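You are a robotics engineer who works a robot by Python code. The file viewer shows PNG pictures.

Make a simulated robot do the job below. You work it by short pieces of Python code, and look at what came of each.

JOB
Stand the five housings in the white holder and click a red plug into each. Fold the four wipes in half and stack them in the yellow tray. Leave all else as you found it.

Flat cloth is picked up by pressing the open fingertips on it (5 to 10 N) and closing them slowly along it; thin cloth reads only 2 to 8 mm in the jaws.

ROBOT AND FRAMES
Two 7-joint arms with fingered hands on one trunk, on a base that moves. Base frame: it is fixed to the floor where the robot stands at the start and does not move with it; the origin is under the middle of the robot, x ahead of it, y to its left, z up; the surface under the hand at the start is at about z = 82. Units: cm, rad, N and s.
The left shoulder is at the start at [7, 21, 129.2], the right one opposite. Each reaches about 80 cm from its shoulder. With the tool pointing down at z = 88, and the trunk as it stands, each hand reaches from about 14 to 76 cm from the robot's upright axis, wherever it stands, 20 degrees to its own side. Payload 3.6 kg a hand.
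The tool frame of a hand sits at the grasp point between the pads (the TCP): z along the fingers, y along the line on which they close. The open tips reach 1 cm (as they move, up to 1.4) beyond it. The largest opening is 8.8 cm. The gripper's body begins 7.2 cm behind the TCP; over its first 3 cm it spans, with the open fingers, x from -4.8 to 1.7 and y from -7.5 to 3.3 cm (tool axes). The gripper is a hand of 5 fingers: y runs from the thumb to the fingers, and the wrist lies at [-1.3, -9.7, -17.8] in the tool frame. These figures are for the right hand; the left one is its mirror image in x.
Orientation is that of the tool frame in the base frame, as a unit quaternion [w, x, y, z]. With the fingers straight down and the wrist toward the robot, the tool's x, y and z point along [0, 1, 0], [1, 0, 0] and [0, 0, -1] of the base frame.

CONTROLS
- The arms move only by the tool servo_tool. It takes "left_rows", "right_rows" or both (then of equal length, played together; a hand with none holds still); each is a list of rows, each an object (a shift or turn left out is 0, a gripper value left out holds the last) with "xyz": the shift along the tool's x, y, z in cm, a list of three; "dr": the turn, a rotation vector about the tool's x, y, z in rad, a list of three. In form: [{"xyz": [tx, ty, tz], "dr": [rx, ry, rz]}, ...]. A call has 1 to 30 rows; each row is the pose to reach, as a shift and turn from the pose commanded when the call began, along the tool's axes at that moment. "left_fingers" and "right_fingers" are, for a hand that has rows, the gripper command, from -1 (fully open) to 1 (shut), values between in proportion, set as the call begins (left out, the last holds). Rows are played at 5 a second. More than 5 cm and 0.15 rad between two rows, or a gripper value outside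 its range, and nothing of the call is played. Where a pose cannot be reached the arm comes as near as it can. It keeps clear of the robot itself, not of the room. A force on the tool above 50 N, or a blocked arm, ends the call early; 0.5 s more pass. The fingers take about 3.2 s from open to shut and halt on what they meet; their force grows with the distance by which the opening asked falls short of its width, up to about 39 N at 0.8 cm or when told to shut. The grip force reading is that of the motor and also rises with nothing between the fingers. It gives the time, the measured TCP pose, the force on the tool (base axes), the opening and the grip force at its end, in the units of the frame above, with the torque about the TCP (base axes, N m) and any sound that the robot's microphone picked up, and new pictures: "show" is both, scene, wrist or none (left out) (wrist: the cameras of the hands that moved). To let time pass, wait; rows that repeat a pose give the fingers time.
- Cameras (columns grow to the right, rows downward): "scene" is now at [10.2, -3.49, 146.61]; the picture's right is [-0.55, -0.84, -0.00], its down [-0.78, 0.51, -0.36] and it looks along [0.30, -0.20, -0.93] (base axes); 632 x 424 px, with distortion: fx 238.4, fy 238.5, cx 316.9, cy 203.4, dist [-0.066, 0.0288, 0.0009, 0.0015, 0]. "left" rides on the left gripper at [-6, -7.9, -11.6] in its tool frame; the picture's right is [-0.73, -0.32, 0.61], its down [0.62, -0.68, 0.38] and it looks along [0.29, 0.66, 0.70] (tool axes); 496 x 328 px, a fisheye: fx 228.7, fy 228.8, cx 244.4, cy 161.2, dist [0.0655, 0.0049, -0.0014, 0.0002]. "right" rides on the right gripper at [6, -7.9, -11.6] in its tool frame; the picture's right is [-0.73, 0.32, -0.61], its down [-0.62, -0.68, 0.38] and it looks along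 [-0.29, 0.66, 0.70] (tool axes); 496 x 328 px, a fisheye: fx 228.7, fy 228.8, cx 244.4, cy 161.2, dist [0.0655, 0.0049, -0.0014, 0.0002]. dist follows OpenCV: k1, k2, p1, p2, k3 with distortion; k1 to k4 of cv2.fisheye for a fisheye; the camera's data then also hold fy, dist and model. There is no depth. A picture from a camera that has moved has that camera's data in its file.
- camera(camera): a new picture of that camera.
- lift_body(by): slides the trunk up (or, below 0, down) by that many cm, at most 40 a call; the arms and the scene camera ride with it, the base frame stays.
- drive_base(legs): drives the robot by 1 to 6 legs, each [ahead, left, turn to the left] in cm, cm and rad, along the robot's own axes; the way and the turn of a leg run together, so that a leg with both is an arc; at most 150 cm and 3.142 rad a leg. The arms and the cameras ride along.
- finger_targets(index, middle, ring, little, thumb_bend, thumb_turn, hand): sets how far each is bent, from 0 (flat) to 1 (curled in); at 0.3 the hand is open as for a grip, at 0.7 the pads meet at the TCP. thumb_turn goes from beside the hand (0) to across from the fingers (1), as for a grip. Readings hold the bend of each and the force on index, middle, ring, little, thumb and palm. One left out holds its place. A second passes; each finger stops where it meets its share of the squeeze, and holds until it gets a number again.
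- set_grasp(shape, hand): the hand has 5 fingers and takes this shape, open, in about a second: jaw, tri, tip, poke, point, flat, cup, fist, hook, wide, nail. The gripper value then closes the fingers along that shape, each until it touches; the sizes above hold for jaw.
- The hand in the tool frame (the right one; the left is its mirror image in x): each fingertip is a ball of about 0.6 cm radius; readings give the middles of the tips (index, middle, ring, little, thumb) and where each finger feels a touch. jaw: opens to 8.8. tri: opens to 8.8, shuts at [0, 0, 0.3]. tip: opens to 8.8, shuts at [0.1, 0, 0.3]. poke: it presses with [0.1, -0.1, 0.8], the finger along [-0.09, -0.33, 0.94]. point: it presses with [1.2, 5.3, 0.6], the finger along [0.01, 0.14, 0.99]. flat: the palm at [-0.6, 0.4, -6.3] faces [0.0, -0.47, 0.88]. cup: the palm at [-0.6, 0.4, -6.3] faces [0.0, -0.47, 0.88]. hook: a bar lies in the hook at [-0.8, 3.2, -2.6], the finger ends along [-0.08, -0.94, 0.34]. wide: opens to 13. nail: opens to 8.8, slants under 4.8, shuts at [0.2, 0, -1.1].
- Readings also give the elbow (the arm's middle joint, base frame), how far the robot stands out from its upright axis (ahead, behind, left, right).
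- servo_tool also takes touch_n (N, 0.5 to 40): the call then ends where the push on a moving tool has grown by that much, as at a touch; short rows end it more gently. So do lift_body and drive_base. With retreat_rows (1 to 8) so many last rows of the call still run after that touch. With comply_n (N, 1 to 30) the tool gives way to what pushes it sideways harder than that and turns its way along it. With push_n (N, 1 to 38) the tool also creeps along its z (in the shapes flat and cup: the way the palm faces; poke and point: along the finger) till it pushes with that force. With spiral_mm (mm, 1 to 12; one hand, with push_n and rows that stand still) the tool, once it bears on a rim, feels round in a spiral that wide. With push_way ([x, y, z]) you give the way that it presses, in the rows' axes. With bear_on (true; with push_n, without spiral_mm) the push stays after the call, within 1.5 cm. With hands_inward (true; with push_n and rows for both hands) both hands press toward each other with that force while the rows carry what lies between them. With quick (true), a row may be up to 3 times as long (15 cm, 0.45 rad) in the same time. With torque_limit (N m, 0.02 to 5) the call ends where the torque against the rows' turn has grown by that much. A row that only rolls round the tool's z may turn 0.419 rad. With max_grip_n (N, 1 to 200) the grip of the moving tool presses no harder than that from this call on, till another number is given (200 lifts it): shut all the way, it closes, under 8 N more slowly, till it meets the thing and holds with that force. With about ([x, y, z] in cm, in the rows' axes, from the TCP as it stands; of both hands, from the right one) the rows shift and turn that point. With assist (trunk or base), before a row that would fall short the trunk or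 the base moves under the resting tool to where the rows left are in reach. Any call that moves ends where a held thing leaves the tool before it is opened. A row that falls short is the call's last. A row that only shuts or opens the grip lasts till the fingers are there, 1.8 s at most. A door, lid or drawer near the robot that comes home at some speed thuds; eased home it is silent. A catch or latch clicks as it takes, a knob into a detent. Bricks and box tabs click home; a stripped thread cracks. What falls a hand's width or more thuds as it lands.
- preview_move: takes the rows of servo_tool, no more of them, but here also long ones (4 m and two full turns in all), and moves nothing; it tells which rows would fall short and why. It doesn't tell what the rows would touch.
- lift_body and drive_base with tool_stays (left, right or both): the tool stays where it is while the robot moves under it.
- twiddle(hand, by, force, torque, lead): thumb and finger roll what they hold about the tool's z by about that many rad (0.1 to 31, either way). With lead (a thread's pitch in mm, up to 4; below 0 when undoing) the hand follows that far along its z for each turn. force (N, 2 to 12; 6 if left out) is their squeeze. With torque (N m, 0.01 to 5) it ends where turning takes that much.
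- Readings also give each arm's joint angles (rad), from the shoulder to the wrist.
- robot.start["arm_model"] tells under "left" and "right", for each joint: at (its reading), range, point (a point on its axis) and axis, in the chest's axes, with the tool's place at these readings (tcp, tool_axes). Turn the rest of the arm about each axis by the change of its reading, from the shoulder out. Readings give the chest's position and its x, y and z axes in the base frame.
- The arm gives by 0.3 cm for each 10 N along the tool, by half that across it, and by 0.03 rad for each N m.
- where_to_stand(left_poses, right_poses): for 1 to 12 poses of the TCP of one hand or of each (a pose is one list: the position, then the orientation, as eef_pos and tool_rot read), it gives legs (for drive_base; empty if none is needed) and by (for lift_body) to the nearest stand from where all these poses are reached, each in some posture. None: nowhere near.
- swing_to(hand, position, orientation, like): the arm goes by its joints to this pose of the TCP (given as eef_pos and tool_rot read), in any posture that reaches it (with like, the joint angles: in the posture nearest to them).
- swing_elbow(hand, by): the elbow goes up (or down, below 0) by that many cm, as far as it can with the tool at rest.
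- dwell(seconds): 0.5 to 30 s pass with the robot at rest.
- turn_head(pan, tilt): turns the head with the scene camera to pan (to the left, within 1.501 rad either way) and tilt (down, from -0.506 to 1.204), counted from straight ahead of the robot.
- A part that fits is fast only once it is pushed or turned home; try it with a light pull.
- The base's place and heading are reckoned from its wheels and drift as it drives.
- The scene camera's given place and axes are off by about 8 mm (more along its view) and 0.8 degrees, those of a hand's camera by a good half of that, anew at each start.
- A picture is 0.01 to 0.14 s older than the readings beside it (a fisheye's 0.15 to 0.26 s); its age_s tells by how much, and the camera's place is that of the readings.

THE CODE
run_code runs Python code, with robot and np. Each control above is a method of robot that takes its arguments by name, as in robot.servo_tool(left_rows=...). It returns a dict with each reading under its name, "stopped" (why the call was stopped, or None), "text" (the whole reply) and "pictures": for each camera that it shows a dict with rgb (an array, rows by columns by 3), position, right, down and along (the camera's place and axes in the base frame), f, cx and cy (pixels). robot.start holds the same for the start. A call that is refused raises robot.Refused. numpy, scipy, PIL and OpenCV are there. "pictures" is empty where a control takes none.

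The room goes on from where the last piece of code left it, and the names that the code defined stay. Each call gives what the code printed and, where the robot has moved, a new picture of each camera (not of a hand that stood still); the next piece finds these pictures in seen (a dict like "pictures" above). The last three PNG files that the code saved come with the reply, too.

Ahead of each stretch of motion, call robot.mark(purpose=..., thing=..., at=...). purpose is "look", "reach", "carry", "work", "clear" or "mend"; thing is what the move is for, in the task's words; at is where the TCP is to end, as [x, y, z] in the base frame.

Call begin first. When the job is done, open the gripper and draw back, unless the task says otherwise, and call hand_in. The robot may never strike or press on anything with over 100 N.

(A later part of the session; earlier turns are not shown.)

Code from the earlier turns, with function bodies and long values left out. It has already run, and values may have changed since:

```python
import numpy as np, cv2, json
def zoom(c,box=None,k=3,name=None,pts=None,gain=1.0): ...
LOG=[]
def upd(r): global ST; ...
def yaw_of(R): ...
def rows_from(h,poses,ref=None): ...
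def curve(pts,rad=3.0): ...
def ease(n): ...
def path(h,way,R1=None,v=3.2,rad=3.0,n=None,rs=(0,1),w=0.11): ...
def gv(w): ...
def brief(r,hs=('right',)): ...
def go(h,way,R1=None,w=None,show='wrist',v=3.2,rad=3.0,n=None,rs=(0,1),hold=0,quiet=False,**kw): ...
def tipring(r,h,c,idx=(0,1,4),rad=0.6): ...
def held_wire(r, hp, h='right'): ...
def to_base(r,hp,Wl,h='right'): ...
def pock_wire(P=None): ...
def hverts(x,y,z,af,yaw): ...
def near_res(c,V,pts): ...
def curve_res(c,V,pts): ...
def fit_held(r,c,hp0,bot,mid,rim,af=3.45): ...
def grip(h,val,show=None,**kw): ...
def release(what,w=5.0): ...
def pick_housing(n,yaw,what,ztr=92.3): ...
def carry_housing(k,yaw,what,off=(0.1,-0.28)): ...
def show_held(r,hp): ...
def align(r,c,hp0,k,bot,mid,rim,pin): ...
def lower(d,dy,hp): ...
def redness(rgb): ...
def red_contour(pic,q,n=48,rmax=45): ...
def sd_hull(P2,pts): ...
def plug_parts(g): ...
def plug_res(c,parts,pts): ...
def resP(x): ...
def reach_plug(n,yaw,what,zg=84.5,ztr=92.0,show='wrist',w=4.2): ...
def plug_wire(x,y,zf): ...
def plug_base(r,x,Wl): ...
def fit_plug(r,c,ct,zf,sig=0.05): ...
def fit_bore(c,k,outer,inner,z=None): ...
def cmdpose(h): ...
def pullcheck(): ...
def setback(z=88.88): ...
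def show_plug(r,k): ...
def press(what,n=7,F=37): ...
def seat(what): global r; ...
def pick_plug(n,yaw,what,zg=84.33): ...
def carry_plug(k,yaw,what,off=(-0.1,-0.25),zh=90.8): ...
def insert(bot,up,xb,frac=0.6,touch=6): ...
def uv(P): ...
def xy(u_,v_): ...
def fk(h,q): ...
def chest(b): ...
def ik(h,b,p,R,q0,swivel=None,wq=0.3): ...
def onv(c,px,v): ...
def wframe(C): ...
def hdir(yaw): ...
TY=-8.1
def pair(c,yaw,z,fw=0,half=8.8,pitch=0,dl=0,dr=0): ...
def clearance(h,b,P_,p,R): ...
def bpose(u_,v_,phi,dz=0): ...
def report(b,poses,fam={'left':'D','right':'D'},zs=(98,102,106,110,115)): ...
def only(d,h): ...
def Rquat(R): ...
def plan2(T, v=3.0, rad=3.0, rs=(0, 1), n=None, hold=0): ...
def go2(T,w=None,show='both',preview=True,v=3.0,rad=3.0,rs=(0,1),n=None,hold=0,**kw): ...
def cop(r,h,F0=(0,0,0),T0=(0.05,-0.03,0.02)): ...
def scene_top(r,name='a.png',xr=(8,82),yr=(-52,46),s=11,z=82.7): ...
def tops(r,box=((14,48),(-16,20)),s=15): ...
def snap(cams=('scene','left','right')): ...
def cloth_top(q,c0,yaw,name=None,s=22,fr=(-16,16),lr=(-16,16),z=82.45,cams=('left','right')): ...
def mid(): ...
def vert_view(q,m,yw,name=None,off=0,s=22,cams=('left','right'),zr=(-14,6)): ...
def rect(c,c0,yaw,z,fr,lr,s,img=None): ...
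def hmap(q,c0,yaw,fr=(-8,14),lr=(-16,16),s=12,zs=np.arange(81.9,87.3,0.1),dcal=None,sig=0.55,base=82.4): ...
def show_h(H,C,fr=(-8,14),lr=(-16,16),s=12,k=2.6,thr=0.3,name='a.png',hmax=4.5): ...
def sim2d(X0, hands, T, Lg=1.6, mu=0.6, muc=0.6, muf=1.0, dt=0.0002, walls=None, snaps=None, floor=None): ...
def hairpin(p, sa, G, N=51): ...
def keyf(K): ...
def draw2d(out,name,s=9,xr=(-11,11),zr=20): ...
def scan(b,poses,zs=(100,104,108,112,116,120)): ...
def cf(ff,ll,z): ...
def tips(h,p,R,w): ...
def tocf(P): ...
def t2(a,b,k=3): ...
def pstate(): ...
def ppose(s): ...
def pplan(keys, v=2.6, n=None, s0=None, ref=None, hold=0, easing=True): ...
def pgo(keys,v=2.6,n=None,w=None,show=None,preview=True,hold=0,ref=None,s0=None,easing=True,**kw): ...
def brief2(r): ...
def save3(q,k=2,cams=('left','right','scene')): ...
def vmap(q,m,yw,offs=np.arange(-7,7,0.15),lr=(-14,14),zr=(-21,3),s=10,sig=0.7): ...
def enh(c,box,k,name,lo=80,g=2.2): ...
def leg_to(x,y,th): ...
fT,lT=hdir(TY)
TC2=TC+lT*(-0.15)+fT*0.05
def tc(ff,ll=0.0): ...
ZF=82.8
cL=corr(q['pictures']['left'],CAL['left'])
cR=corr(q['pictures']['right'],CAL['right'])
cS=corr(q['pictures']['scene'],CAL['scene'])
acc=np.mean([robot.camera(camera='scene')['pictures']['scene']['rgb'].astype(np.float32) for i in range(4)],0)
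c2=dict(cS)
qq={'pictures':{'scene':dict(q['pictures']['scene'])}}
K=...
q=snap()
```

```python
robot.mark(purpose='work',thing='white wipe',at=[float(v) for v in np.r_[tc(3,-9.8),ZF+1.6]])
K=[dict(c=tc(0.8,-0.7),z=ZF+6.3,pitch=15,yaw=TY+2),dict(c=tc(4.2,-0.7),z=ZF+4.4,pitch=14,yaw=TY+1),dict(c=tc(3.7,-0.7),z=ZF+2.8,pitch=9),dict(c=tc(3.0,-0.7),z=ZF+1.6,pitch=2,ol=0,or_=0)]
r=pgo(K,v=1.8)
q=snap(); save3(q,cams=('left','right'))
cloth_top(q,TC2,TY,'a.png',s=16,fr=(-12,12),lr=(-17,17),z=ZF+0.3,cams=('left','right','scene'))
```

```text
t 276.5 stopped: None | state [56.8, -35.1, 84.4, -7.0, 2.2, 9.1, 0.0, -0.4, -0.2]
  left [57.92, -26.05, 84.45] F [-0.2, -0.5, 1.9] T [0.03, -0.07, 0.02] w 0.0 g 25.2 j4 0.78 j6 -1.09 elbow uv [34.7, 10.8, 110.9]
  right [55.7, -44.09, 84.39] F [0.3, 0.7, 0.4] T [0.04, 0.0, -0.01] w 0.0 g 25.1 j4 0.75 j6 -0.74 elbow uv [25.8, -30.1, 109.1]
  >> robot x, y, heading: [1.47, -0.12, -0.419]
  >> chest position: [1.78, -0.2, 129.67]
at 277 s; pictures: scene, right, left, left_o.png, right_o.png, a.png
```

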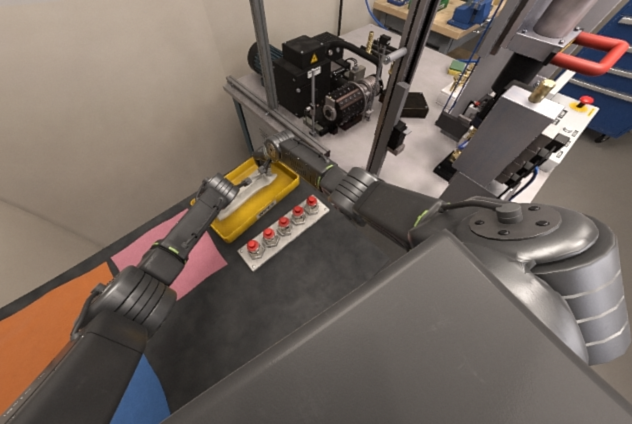

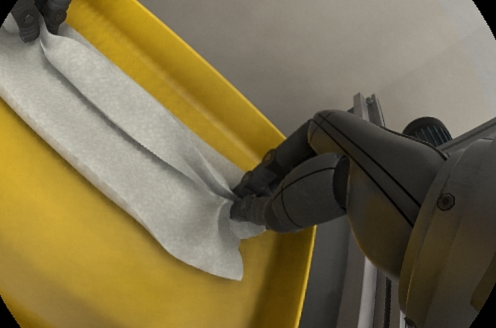

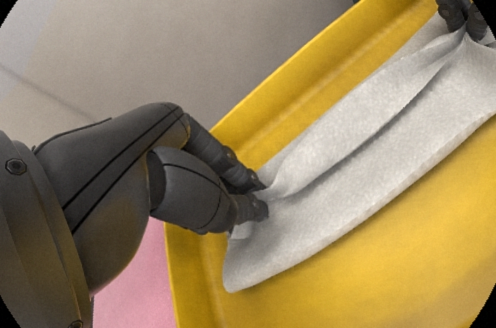

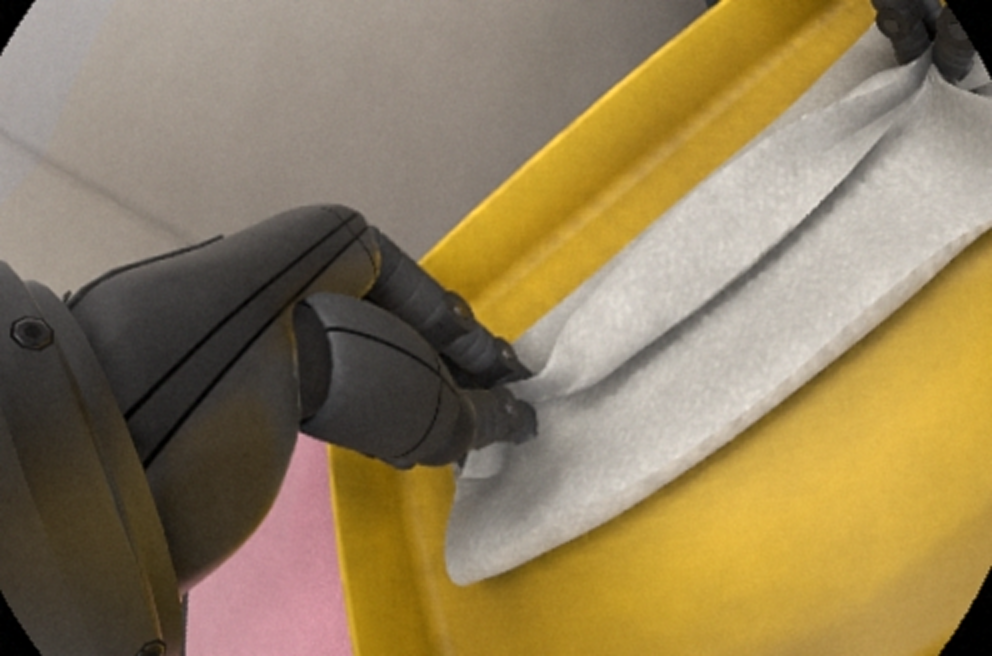

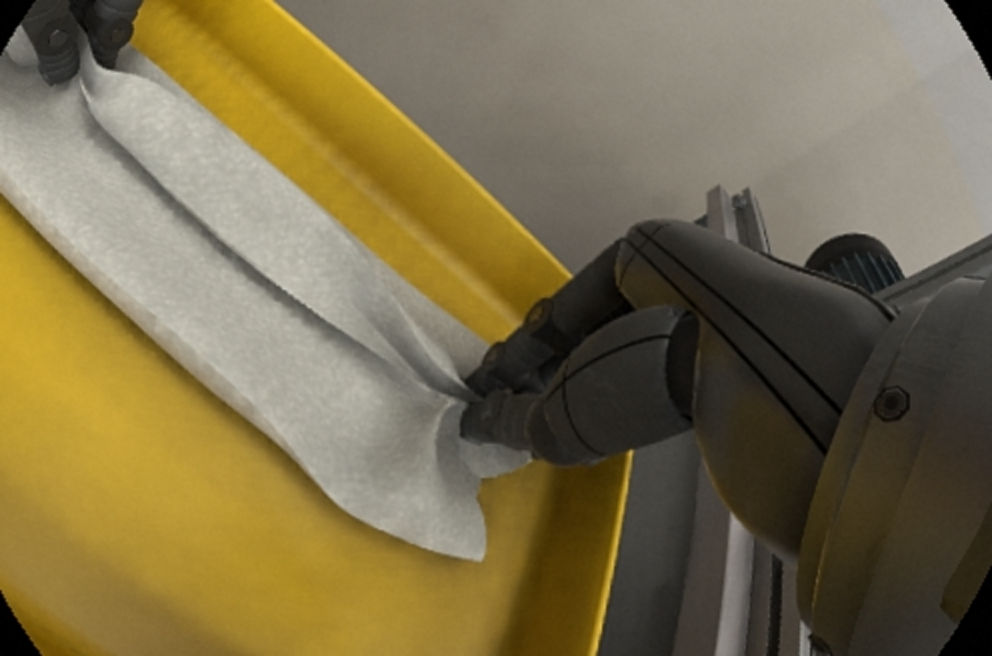

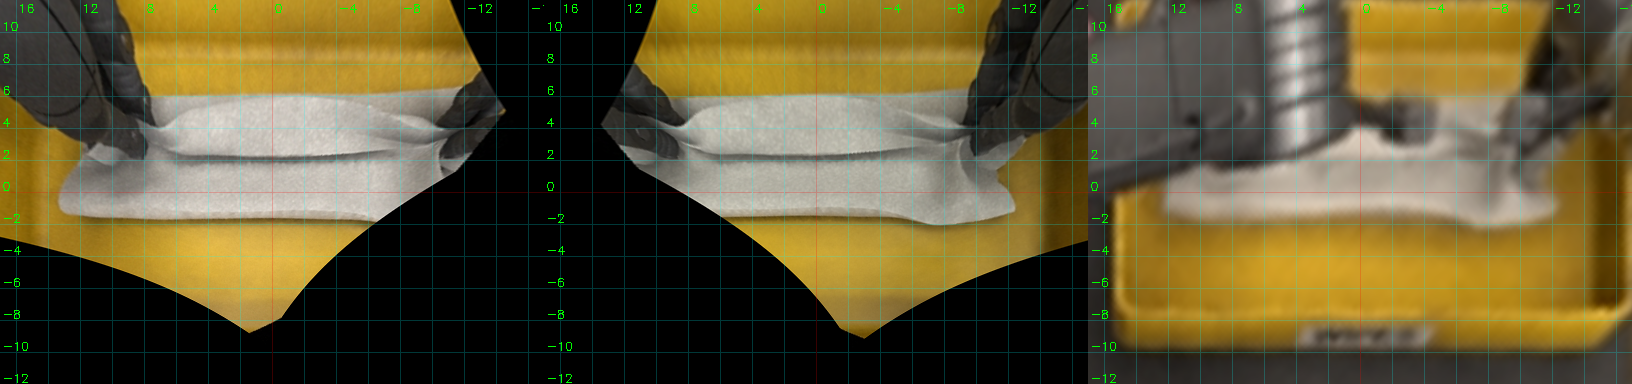

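```python
def snapavg(n=4,cams=('left','right')):
    out={'pictures':{}}
    for k in cams:
        P=[robot.camera(camera=k)['pictures'][k] for i in range(n)]; d=dict(P[-1]); d['rgb']=np.mean([p['rgb'].astype(np.float32) for p in P],0).round().astype(np.uint8); out['pictures'][k]=d
    return out
qa=snapavg(5)
enh(qa['pictures']['left'],(220,0,496,250),5,'b.png',100,2.0); enh(qa['pictures']['right'],(0,0,280,250),5,'c.png',70,2.2)
```

```text
at 277 s; pictures: b.png, c.png
```

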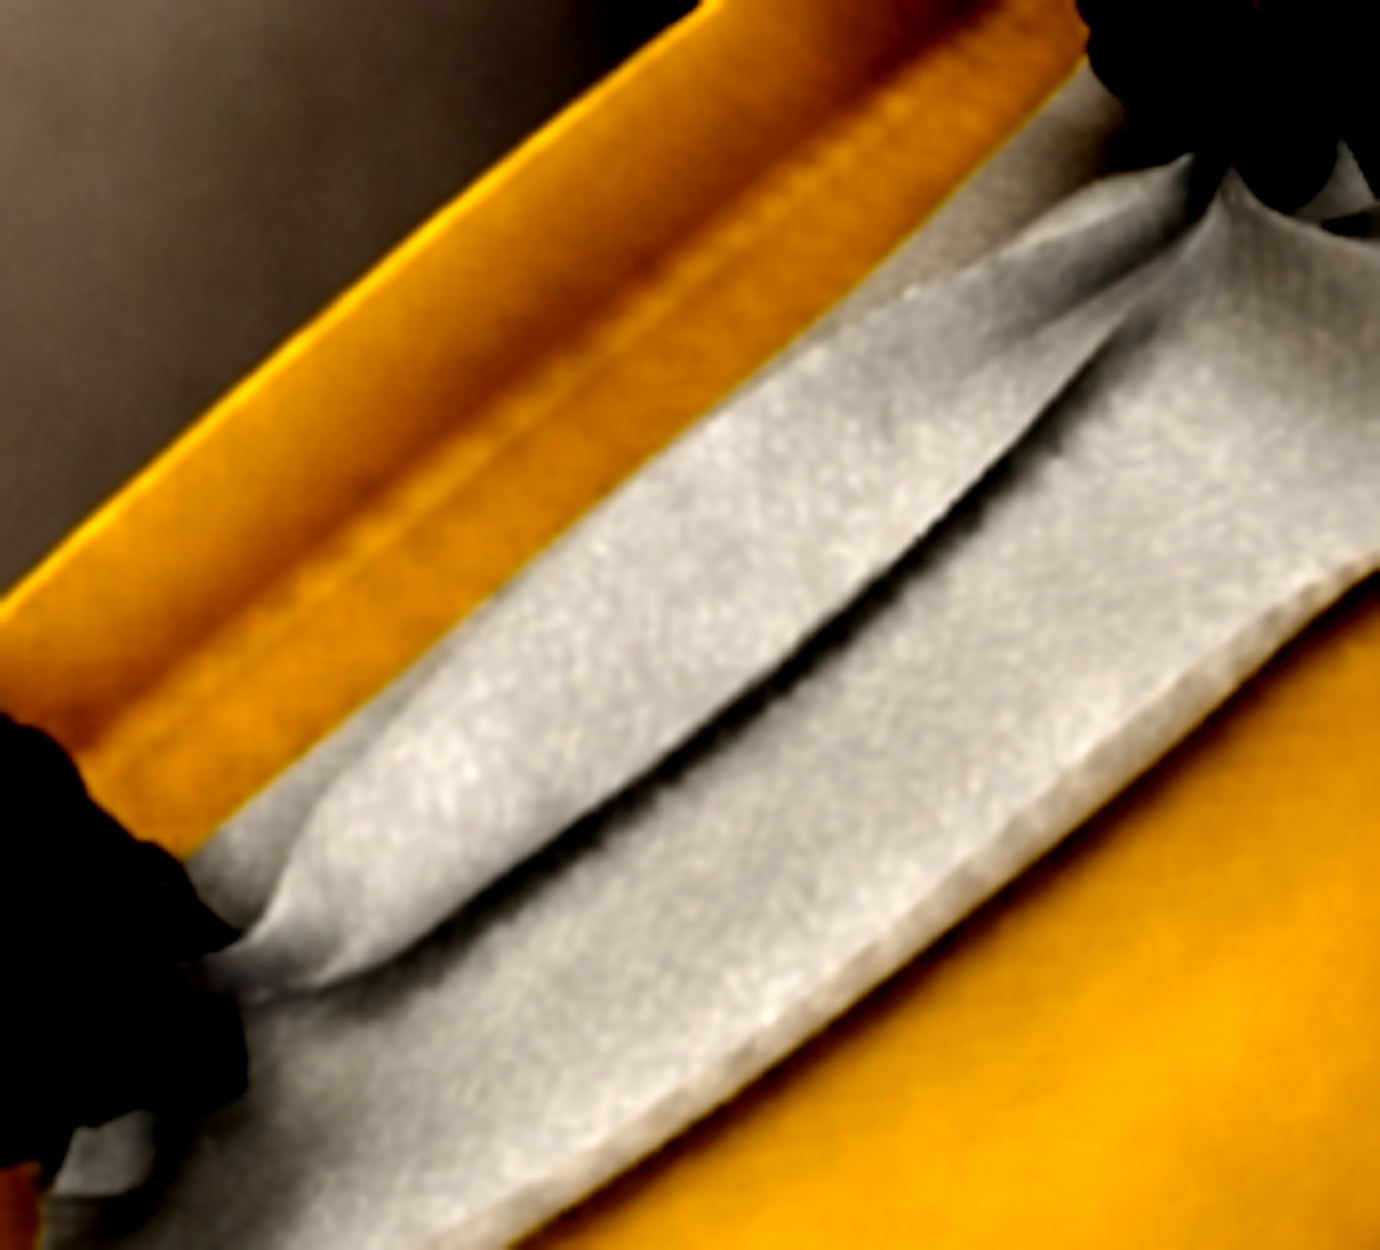

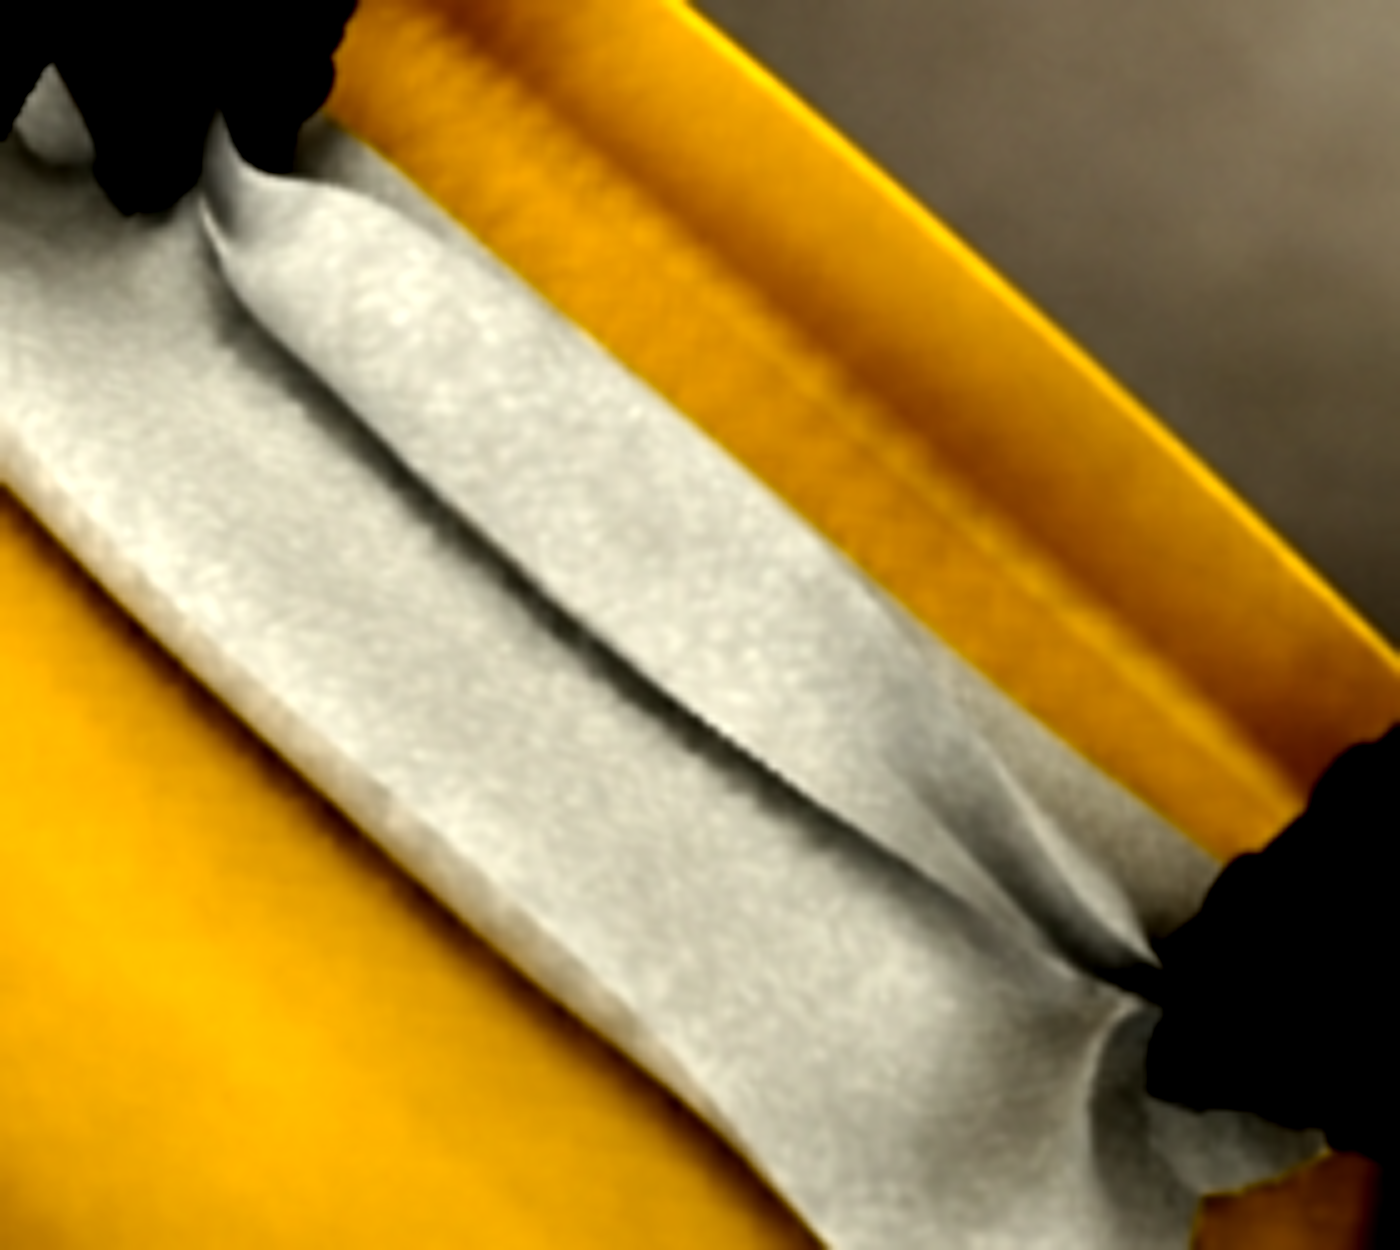

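```python
robot.mark(purpose='work',thing='white wipe',at=[float(v) for v in np.r_[tc(-1,-9.8),ZF+1.7]])
K=[dict(c=tc(2.0,-0.7),z=ZF+3.0,pitch=4),dict(c=tc(0,-0.7),z=ZF+2.7,pitch=4),dict(c=tc(-1.2,-0.7),z=ZF+1.7,pitch=2)]
r=pgo(K,v=1.2)
q=snapavg(3); save3(q,cams=('left','right'),k=2.5)
cloth_top(q,TC2,TY,'a.png',s=22,fr=(-10,10),lr=(-16,16),z=ZF+0.3,cams=('left','right'))
```

```text
t 278.5 stopped: None | state [52.6, -34.4, 84.5, -6.9, 1.8, 9.1, -0.0, -0.5, -0.4]
  left [53.74, -25.39, 84.46] F [0.0, -0.7, 0.5] T [0.06, 0.0, 0.03] w 0.0 g 25.2 j4 1.03 j6 -1.24 elbow uv [34.5, 13.4, 109.7]
  right [51.55, -43.44, 84.5] F [0.2, 0.5, -0.5] T [0.05, -0.03, 0.0] w 0.0 g 25.4 j4 1.07 j6 -0.85 elbow uv [21.1, -32.3, 106.2]
  >> robot x, y, heading: [1.47, -0.12, -0.419]
  >> chest position: [1.77, -0.21, 129.73]
at 278 s; pictures: scene, right, left, left_o.png, right_o.png, a.png
```

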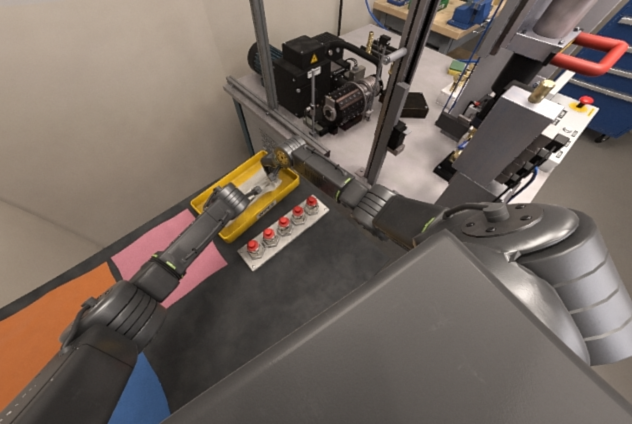

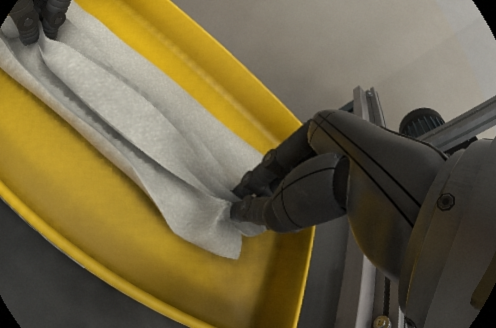

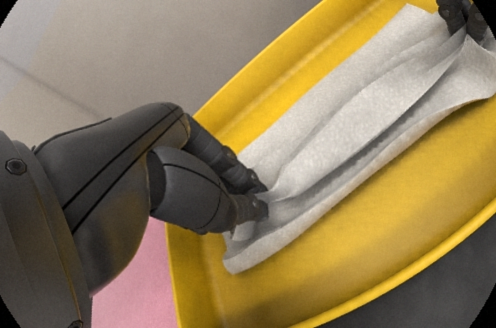

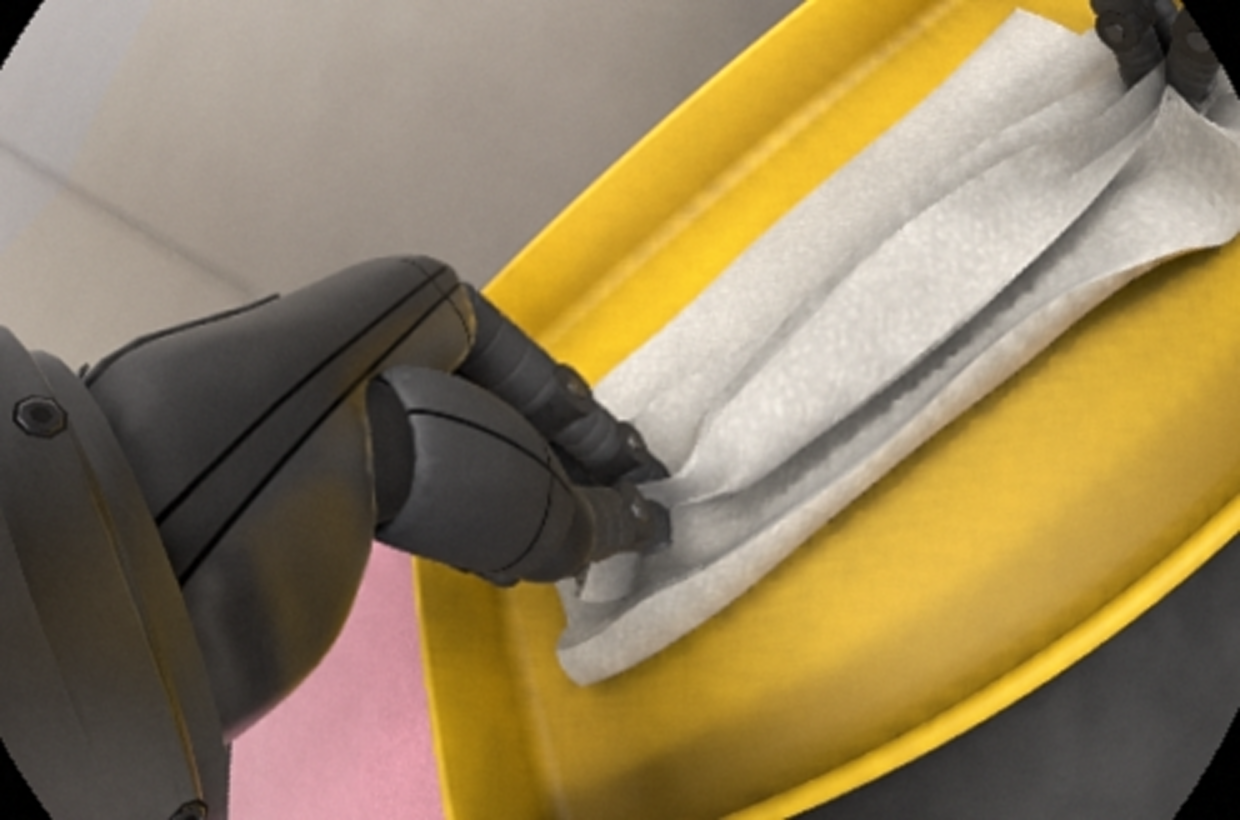

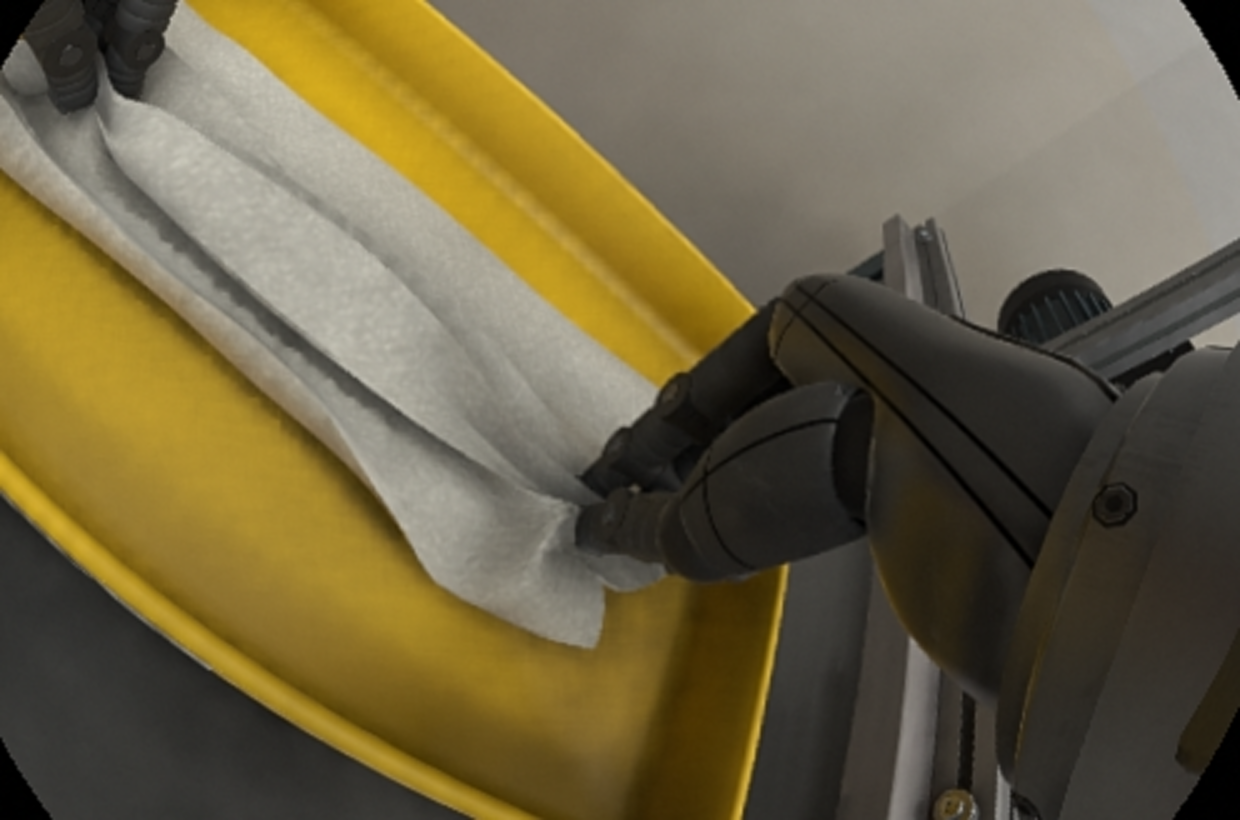

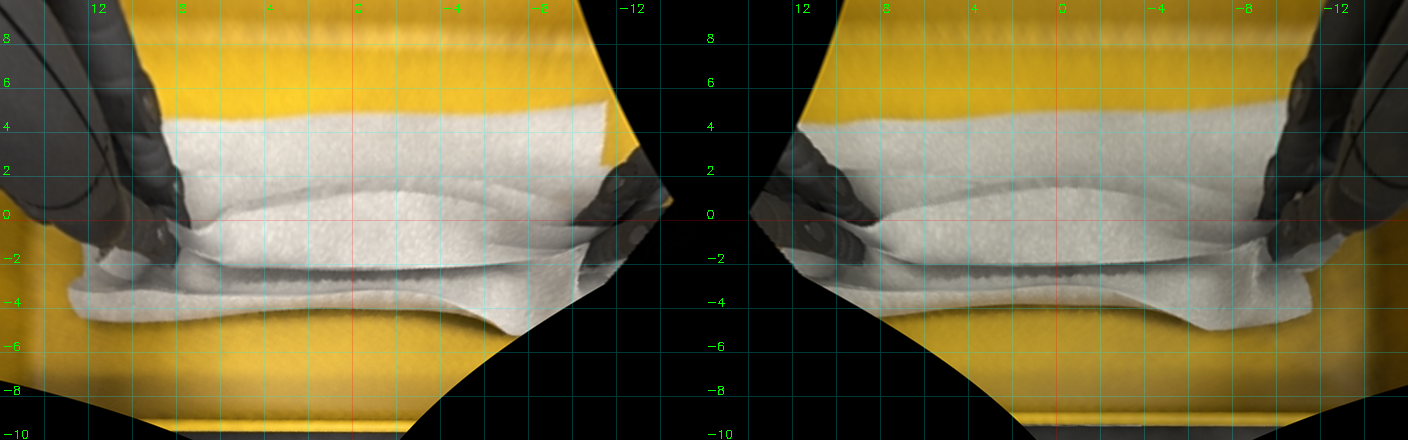

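```python
robot.mark(purpose='work',thing='white wipe',at=[float(v) for v in np.r_[tc(-1.5,-9.8),ZF+0.9]])
r=upd(robot.servo_tool(left_rows=[{}]*5,right_rows=[{}]*5,push_n=4)); brief2(r)
rows=[{'xyz':[0,-0.3*min(1,(i+1)/8),0]} for i in range(11)]
r=upd(robot.servo_tool(left_rows=rows,right_rows=rows,left_fingers=gv(7.4),right_fingers=gv(7.4),push_n=4)); brief2(r)
q=snapavg(3); save3(q,cams=('left','right'),k=2.5)
cloth_top(q,TC2,TY,'a.png',s=22,fr=(-10,10),lr=(-16,16),z=ZF+0.3,cams=('left','right'))
```

```text
t 279.8 stopped: None | state [52.6, -34.4, 84.0, -6.9, 1.8, 9.1, 0.0, -0.4, -0.4]
  left [53.75, -25.32, 84.07] F [0.1, -0.5, 3.3] T [0.04, 0.02, 0.02] w 0.0 g 24.9 j4 1.00 j6 -1.22 elbow uv [34.4, 13.2, 109.6]
  right [51.55, -43.4, 83.98] F [-0.4, 1.1, 4.1] T [0.04, -0.07, 0.0] w 0.0 g 24.5 j4 1.04 j6 -0.83 elbow uv [21.3, -32.2, 106.2]
  >> robot x, y, heading: [1.46, -0.12, -0.419]
  >> chest position: [1.66, -0.11, 129.74]
t 283.2 stopped: None | state [52.4, -34.3, 83.5, -6.9, 1.7, 9.1, -0.0, -0.3, -0.3]
  left [53.46, -25.3, 83.49] F [-0.3, 0.2, 4.1] T [0.0, 0.04, 0.01] w 7.35 g 0.1 j4 0.99 j6 -1.21 elbow uv [34.2, 13.1, 109.4]
  right [51.26, -43.35, 83.55] F [0.0, 0.1, 1.7] T [-0.02, -0.02, -0.03] w 3.55 g 1.2 j4 1.04 j6 -0.82 elbow uv [21.1, -32.1, 106.0]
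  >> robot x, y, heading: [1.47, -0.12, -0.419]
  >> chest position: [1.68, -0.14, 129.73]
at 284 s; pictures: scene, right, left, left_o.png, right_o.png, a.png
```

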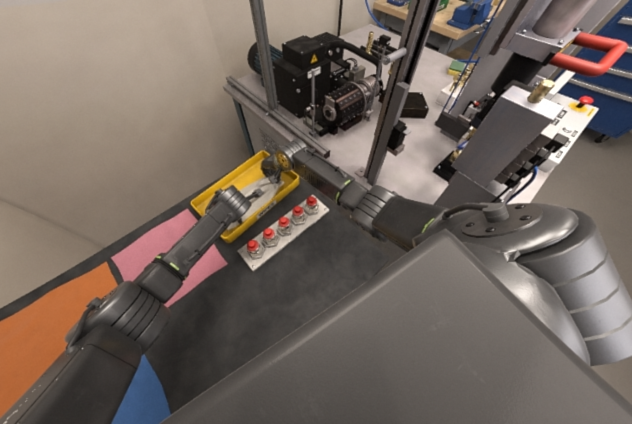

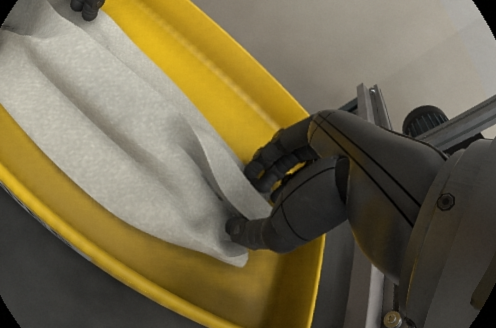

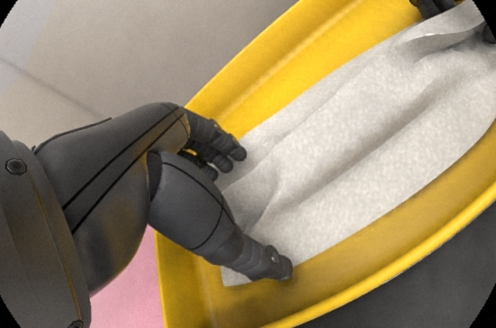

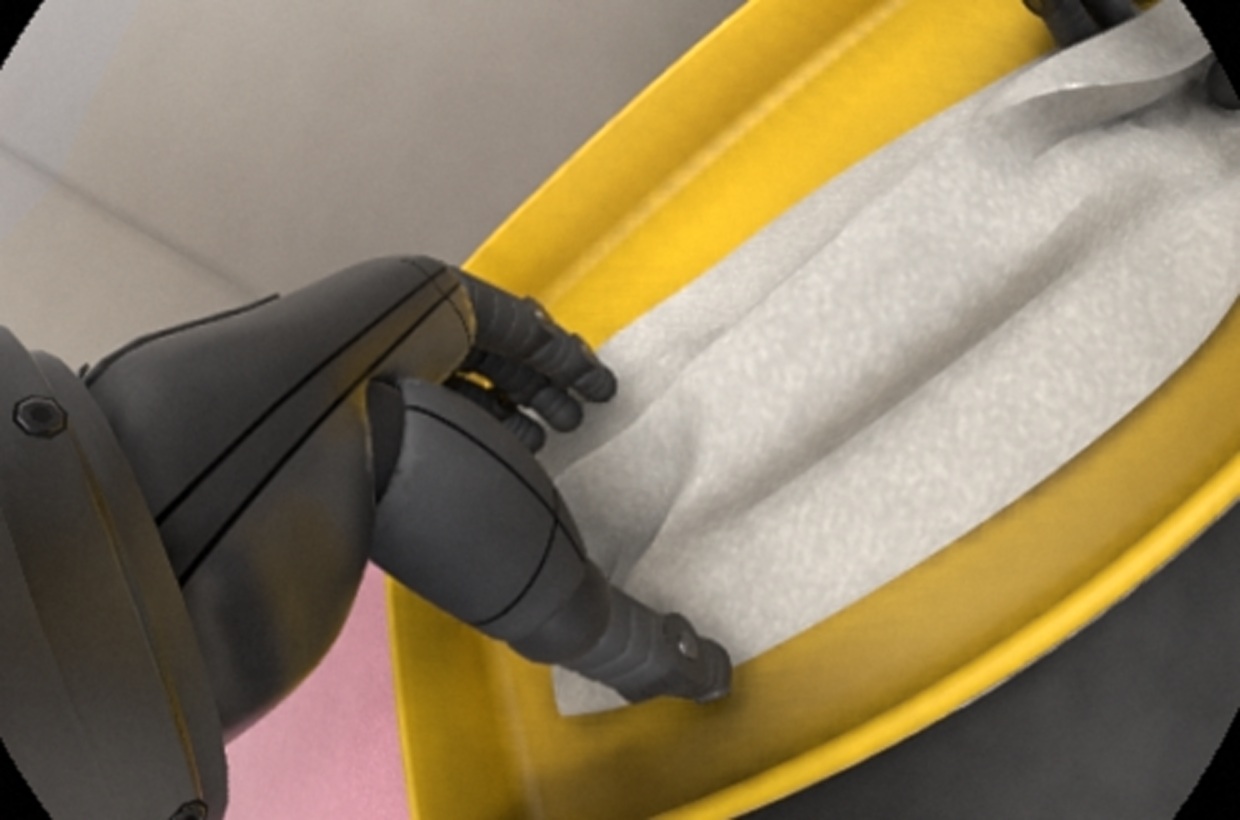

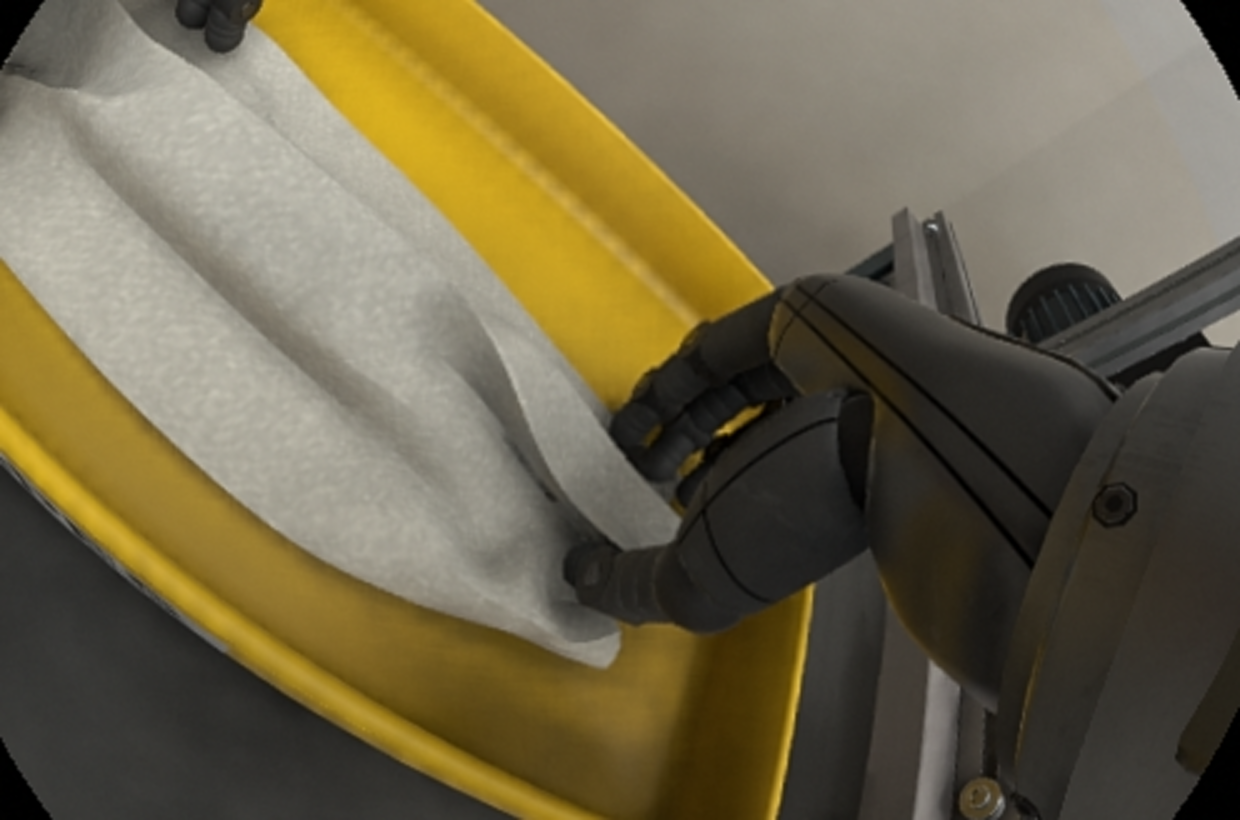

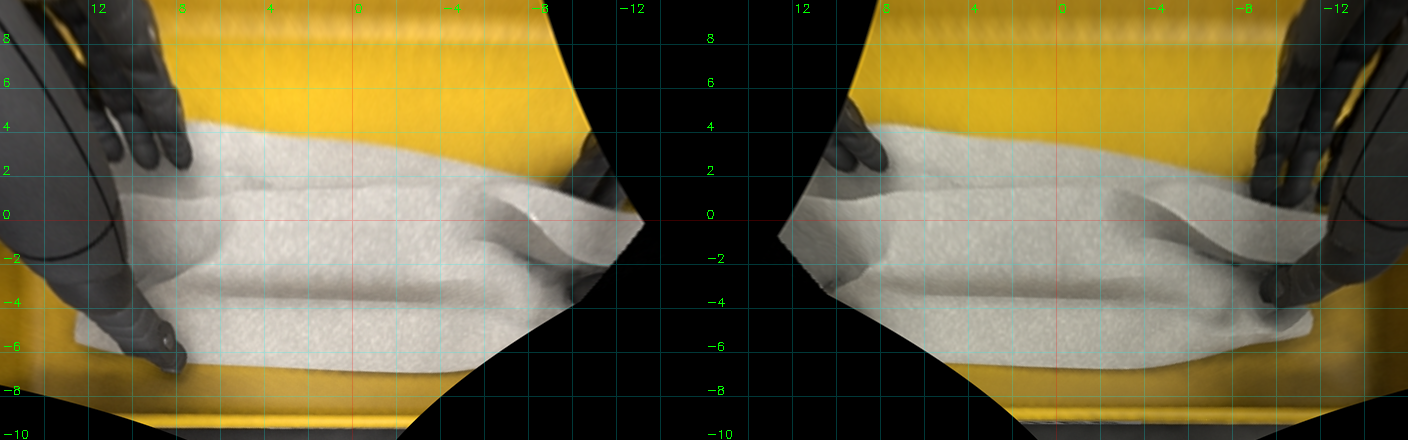

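```python
print(r['text']); print(LOG[100]['text'][:2500])
enh(q['pictures']['left'],(230,0,496,290),4,'b.png',100,2.0); enh(q['pictures']['right'],(0,0,320,290),4,'c.png',60,2.1)
```

```text
clock: 283.2
left_eef_pos: [53.46, -25.3, 83.49]
left_tool_rot: [0.011, 0.751, 0.661, 0.011]
left_contact_force: [-0.3, 0.2, 4.1]
left_mean force: [-0.43, 0.28, 4.04]
left_wrist_torque: [0.0, 0.04, 0.01]
left_gripper_width: 7.35
left_grasp_force: 0.1
left_shape: jaw
left_bend: [0.37, 0.36, 0.37, 0.37, 0.37, 0.98]
left_finger forces: [0.0, 0.0, 0.0, 0.0, 0.0, 0.1]
left_fingertips: [[-0.56, 4.31, 0.29], [0.91, 4.31, 0.29], [2.35, 4.31, 0.04], [3.6, 4.27, -1.31], [0.03, -4.43, 0.18]]
left_joint angles: [0.822, 0.005, -1.312, 0.995, 0.119, -1.211, 1.473]
left_elbow: [36.3, 4.6, 109.4]
right_eef_pos: [51.26, -43.35, 83.55]
right_tool_rot: [0.009, 0.751, 0.661, 0.011]
right_contact_force: [0.0, 0.1, 1.7]
right_mean force: [-0.89, 0.12, 4.33]
right_wrist_torque: [-0.02, -0.02, -0.03]
right_gripper_width: 3.55
right_grasp_force: 1.2
right_shape: jaw
right_bend: [0.51, 0.55, 0.57, 0.56, 0.57, 1.0]
right_finger forces: [0.0, 0.0, 0.1, 0.1, 0.0, 0.0]
right_fingertips: [[0.53, 2.7, 0.26], [-0.88, 2.29, 0.33], [-2.33, 2.12, -0.04], [-3.58, 2.24, -0.95], [0.02, -2.04, 0.15]]
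right_joint angles: [0.567, 0.286, -0.447, 1.045, 0.532, -0.822, -0.101]
right_elbow: [12.8, -36.2, 106.0]
left joints allow a turn about the tool's z of: [1.047, -0.524]
right joints allow a turn about the tool's z of: [1.571, -0.698]
trunk travel left (down, up): [-83.3, 10.7]
robot x, y, heading: [1.47, -0.12, -0.419]
stands out: [69.0, 27.0, 27.0, 36.0]
chest position: [1.68, -0.14, 129.73]
chest axes: [[0.9127, -0.4087, -0.0023], [0.4087, 0.9127, 0.0005], [0.0019, -0.0014, 1.0]]
head pan, tilt: [-0.55, 1.0]
stops so far: 1
clock: 218.1
left_eef_pos: [33.93, 11.29, 83.0]
left_tool_rot: [0.008, 0.803, 0.596, 0.004]
left_contact_force: [-0.3, -0.4, 1.3]
left_mean force: [1.71, -0.75, 10.01]
left_wrist_torque: [0.05, -0.05, 0.03]
left_gripper_width: 3.01
left_grasp_force: 5.2
left_shape: jaw
left_bend: [0.52, 0.57, 0.58, 0.57, 0.61, 1.0]
left_finger forces: [0.0, 0.0, 0.0, 0.1, 0.0, 0.0]
left_fingertips: [[-0.5, 2.54, 0.29], [0.92, 2.13, 0.2], [2.27, 2.07, -0.01], [3.57, 2.27, -0.96], [-0.04, -1.35, 0.19]]
left_joint angles: [0.293, 0.274, -0.597, 1.326, 0.229, -0.787, 0.262]
left_elbow: [-1.3, 27.6, 107.3]
right_eef_pos: [28.97, -5.8, 82.98]
right_tool_rot: [0.006, 0.803, 0.596, 0.007]
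right_contact_force: [-0.1, -0.2, -0.4]
right_mean force: [2.73, -0.33, 5.42]
right_wrist_torque: [0.01, -0.05, 0.02]
right_gripper_width: 6.88
right_grasp_force: 0.0
right_shape: jaw
right_bend: [0.36, 0.38, 0.42, 0.42, 0.38, 1.0]
right_finger forces: [0.1, 0.1, 0.0, 0.0, 0.0, 0.0]
right_fingertips: [[0.62, 4.57, 0.2], [-0.88, 4.15, 0.27], [-2.3, 3.68, 0.07], [-3.56, 3.89, -1.16], [-0.05, -4.59, 0.13]]
right_joint angles: [0.127, -0.005, -0.565, 1.407, -0.483, -1.105, 1.005]
right_elbow: [-5.8, -19.4, 105.2]
left joints allow a turn about the tool's z of: [1.396, -0.873]
right joints allow a turn about the tool's z of: [0.349, -2.618]
trunk travel left (down, up): [-88.9, 5.1]
robot x, y, heading: [-19.17, -0.53, 0.002]
stands out: [59.0, 27.0, 35.0, 27.0]
chest position: [-18.87, -0.1, 135.25]
chest axes: [[1.0, 0.002, -0.0025], [-0.002, 1.0, -0.0002], [0.0025, 0.0002, 1.0]]
head pan, tilt: [-0.55, 1.0]
stops so far: 1
stopped in row 3 (right hand): the held thing left the tool; the commanded pose is now the measured one
at 284 s; pictures: b.png, c.png
```

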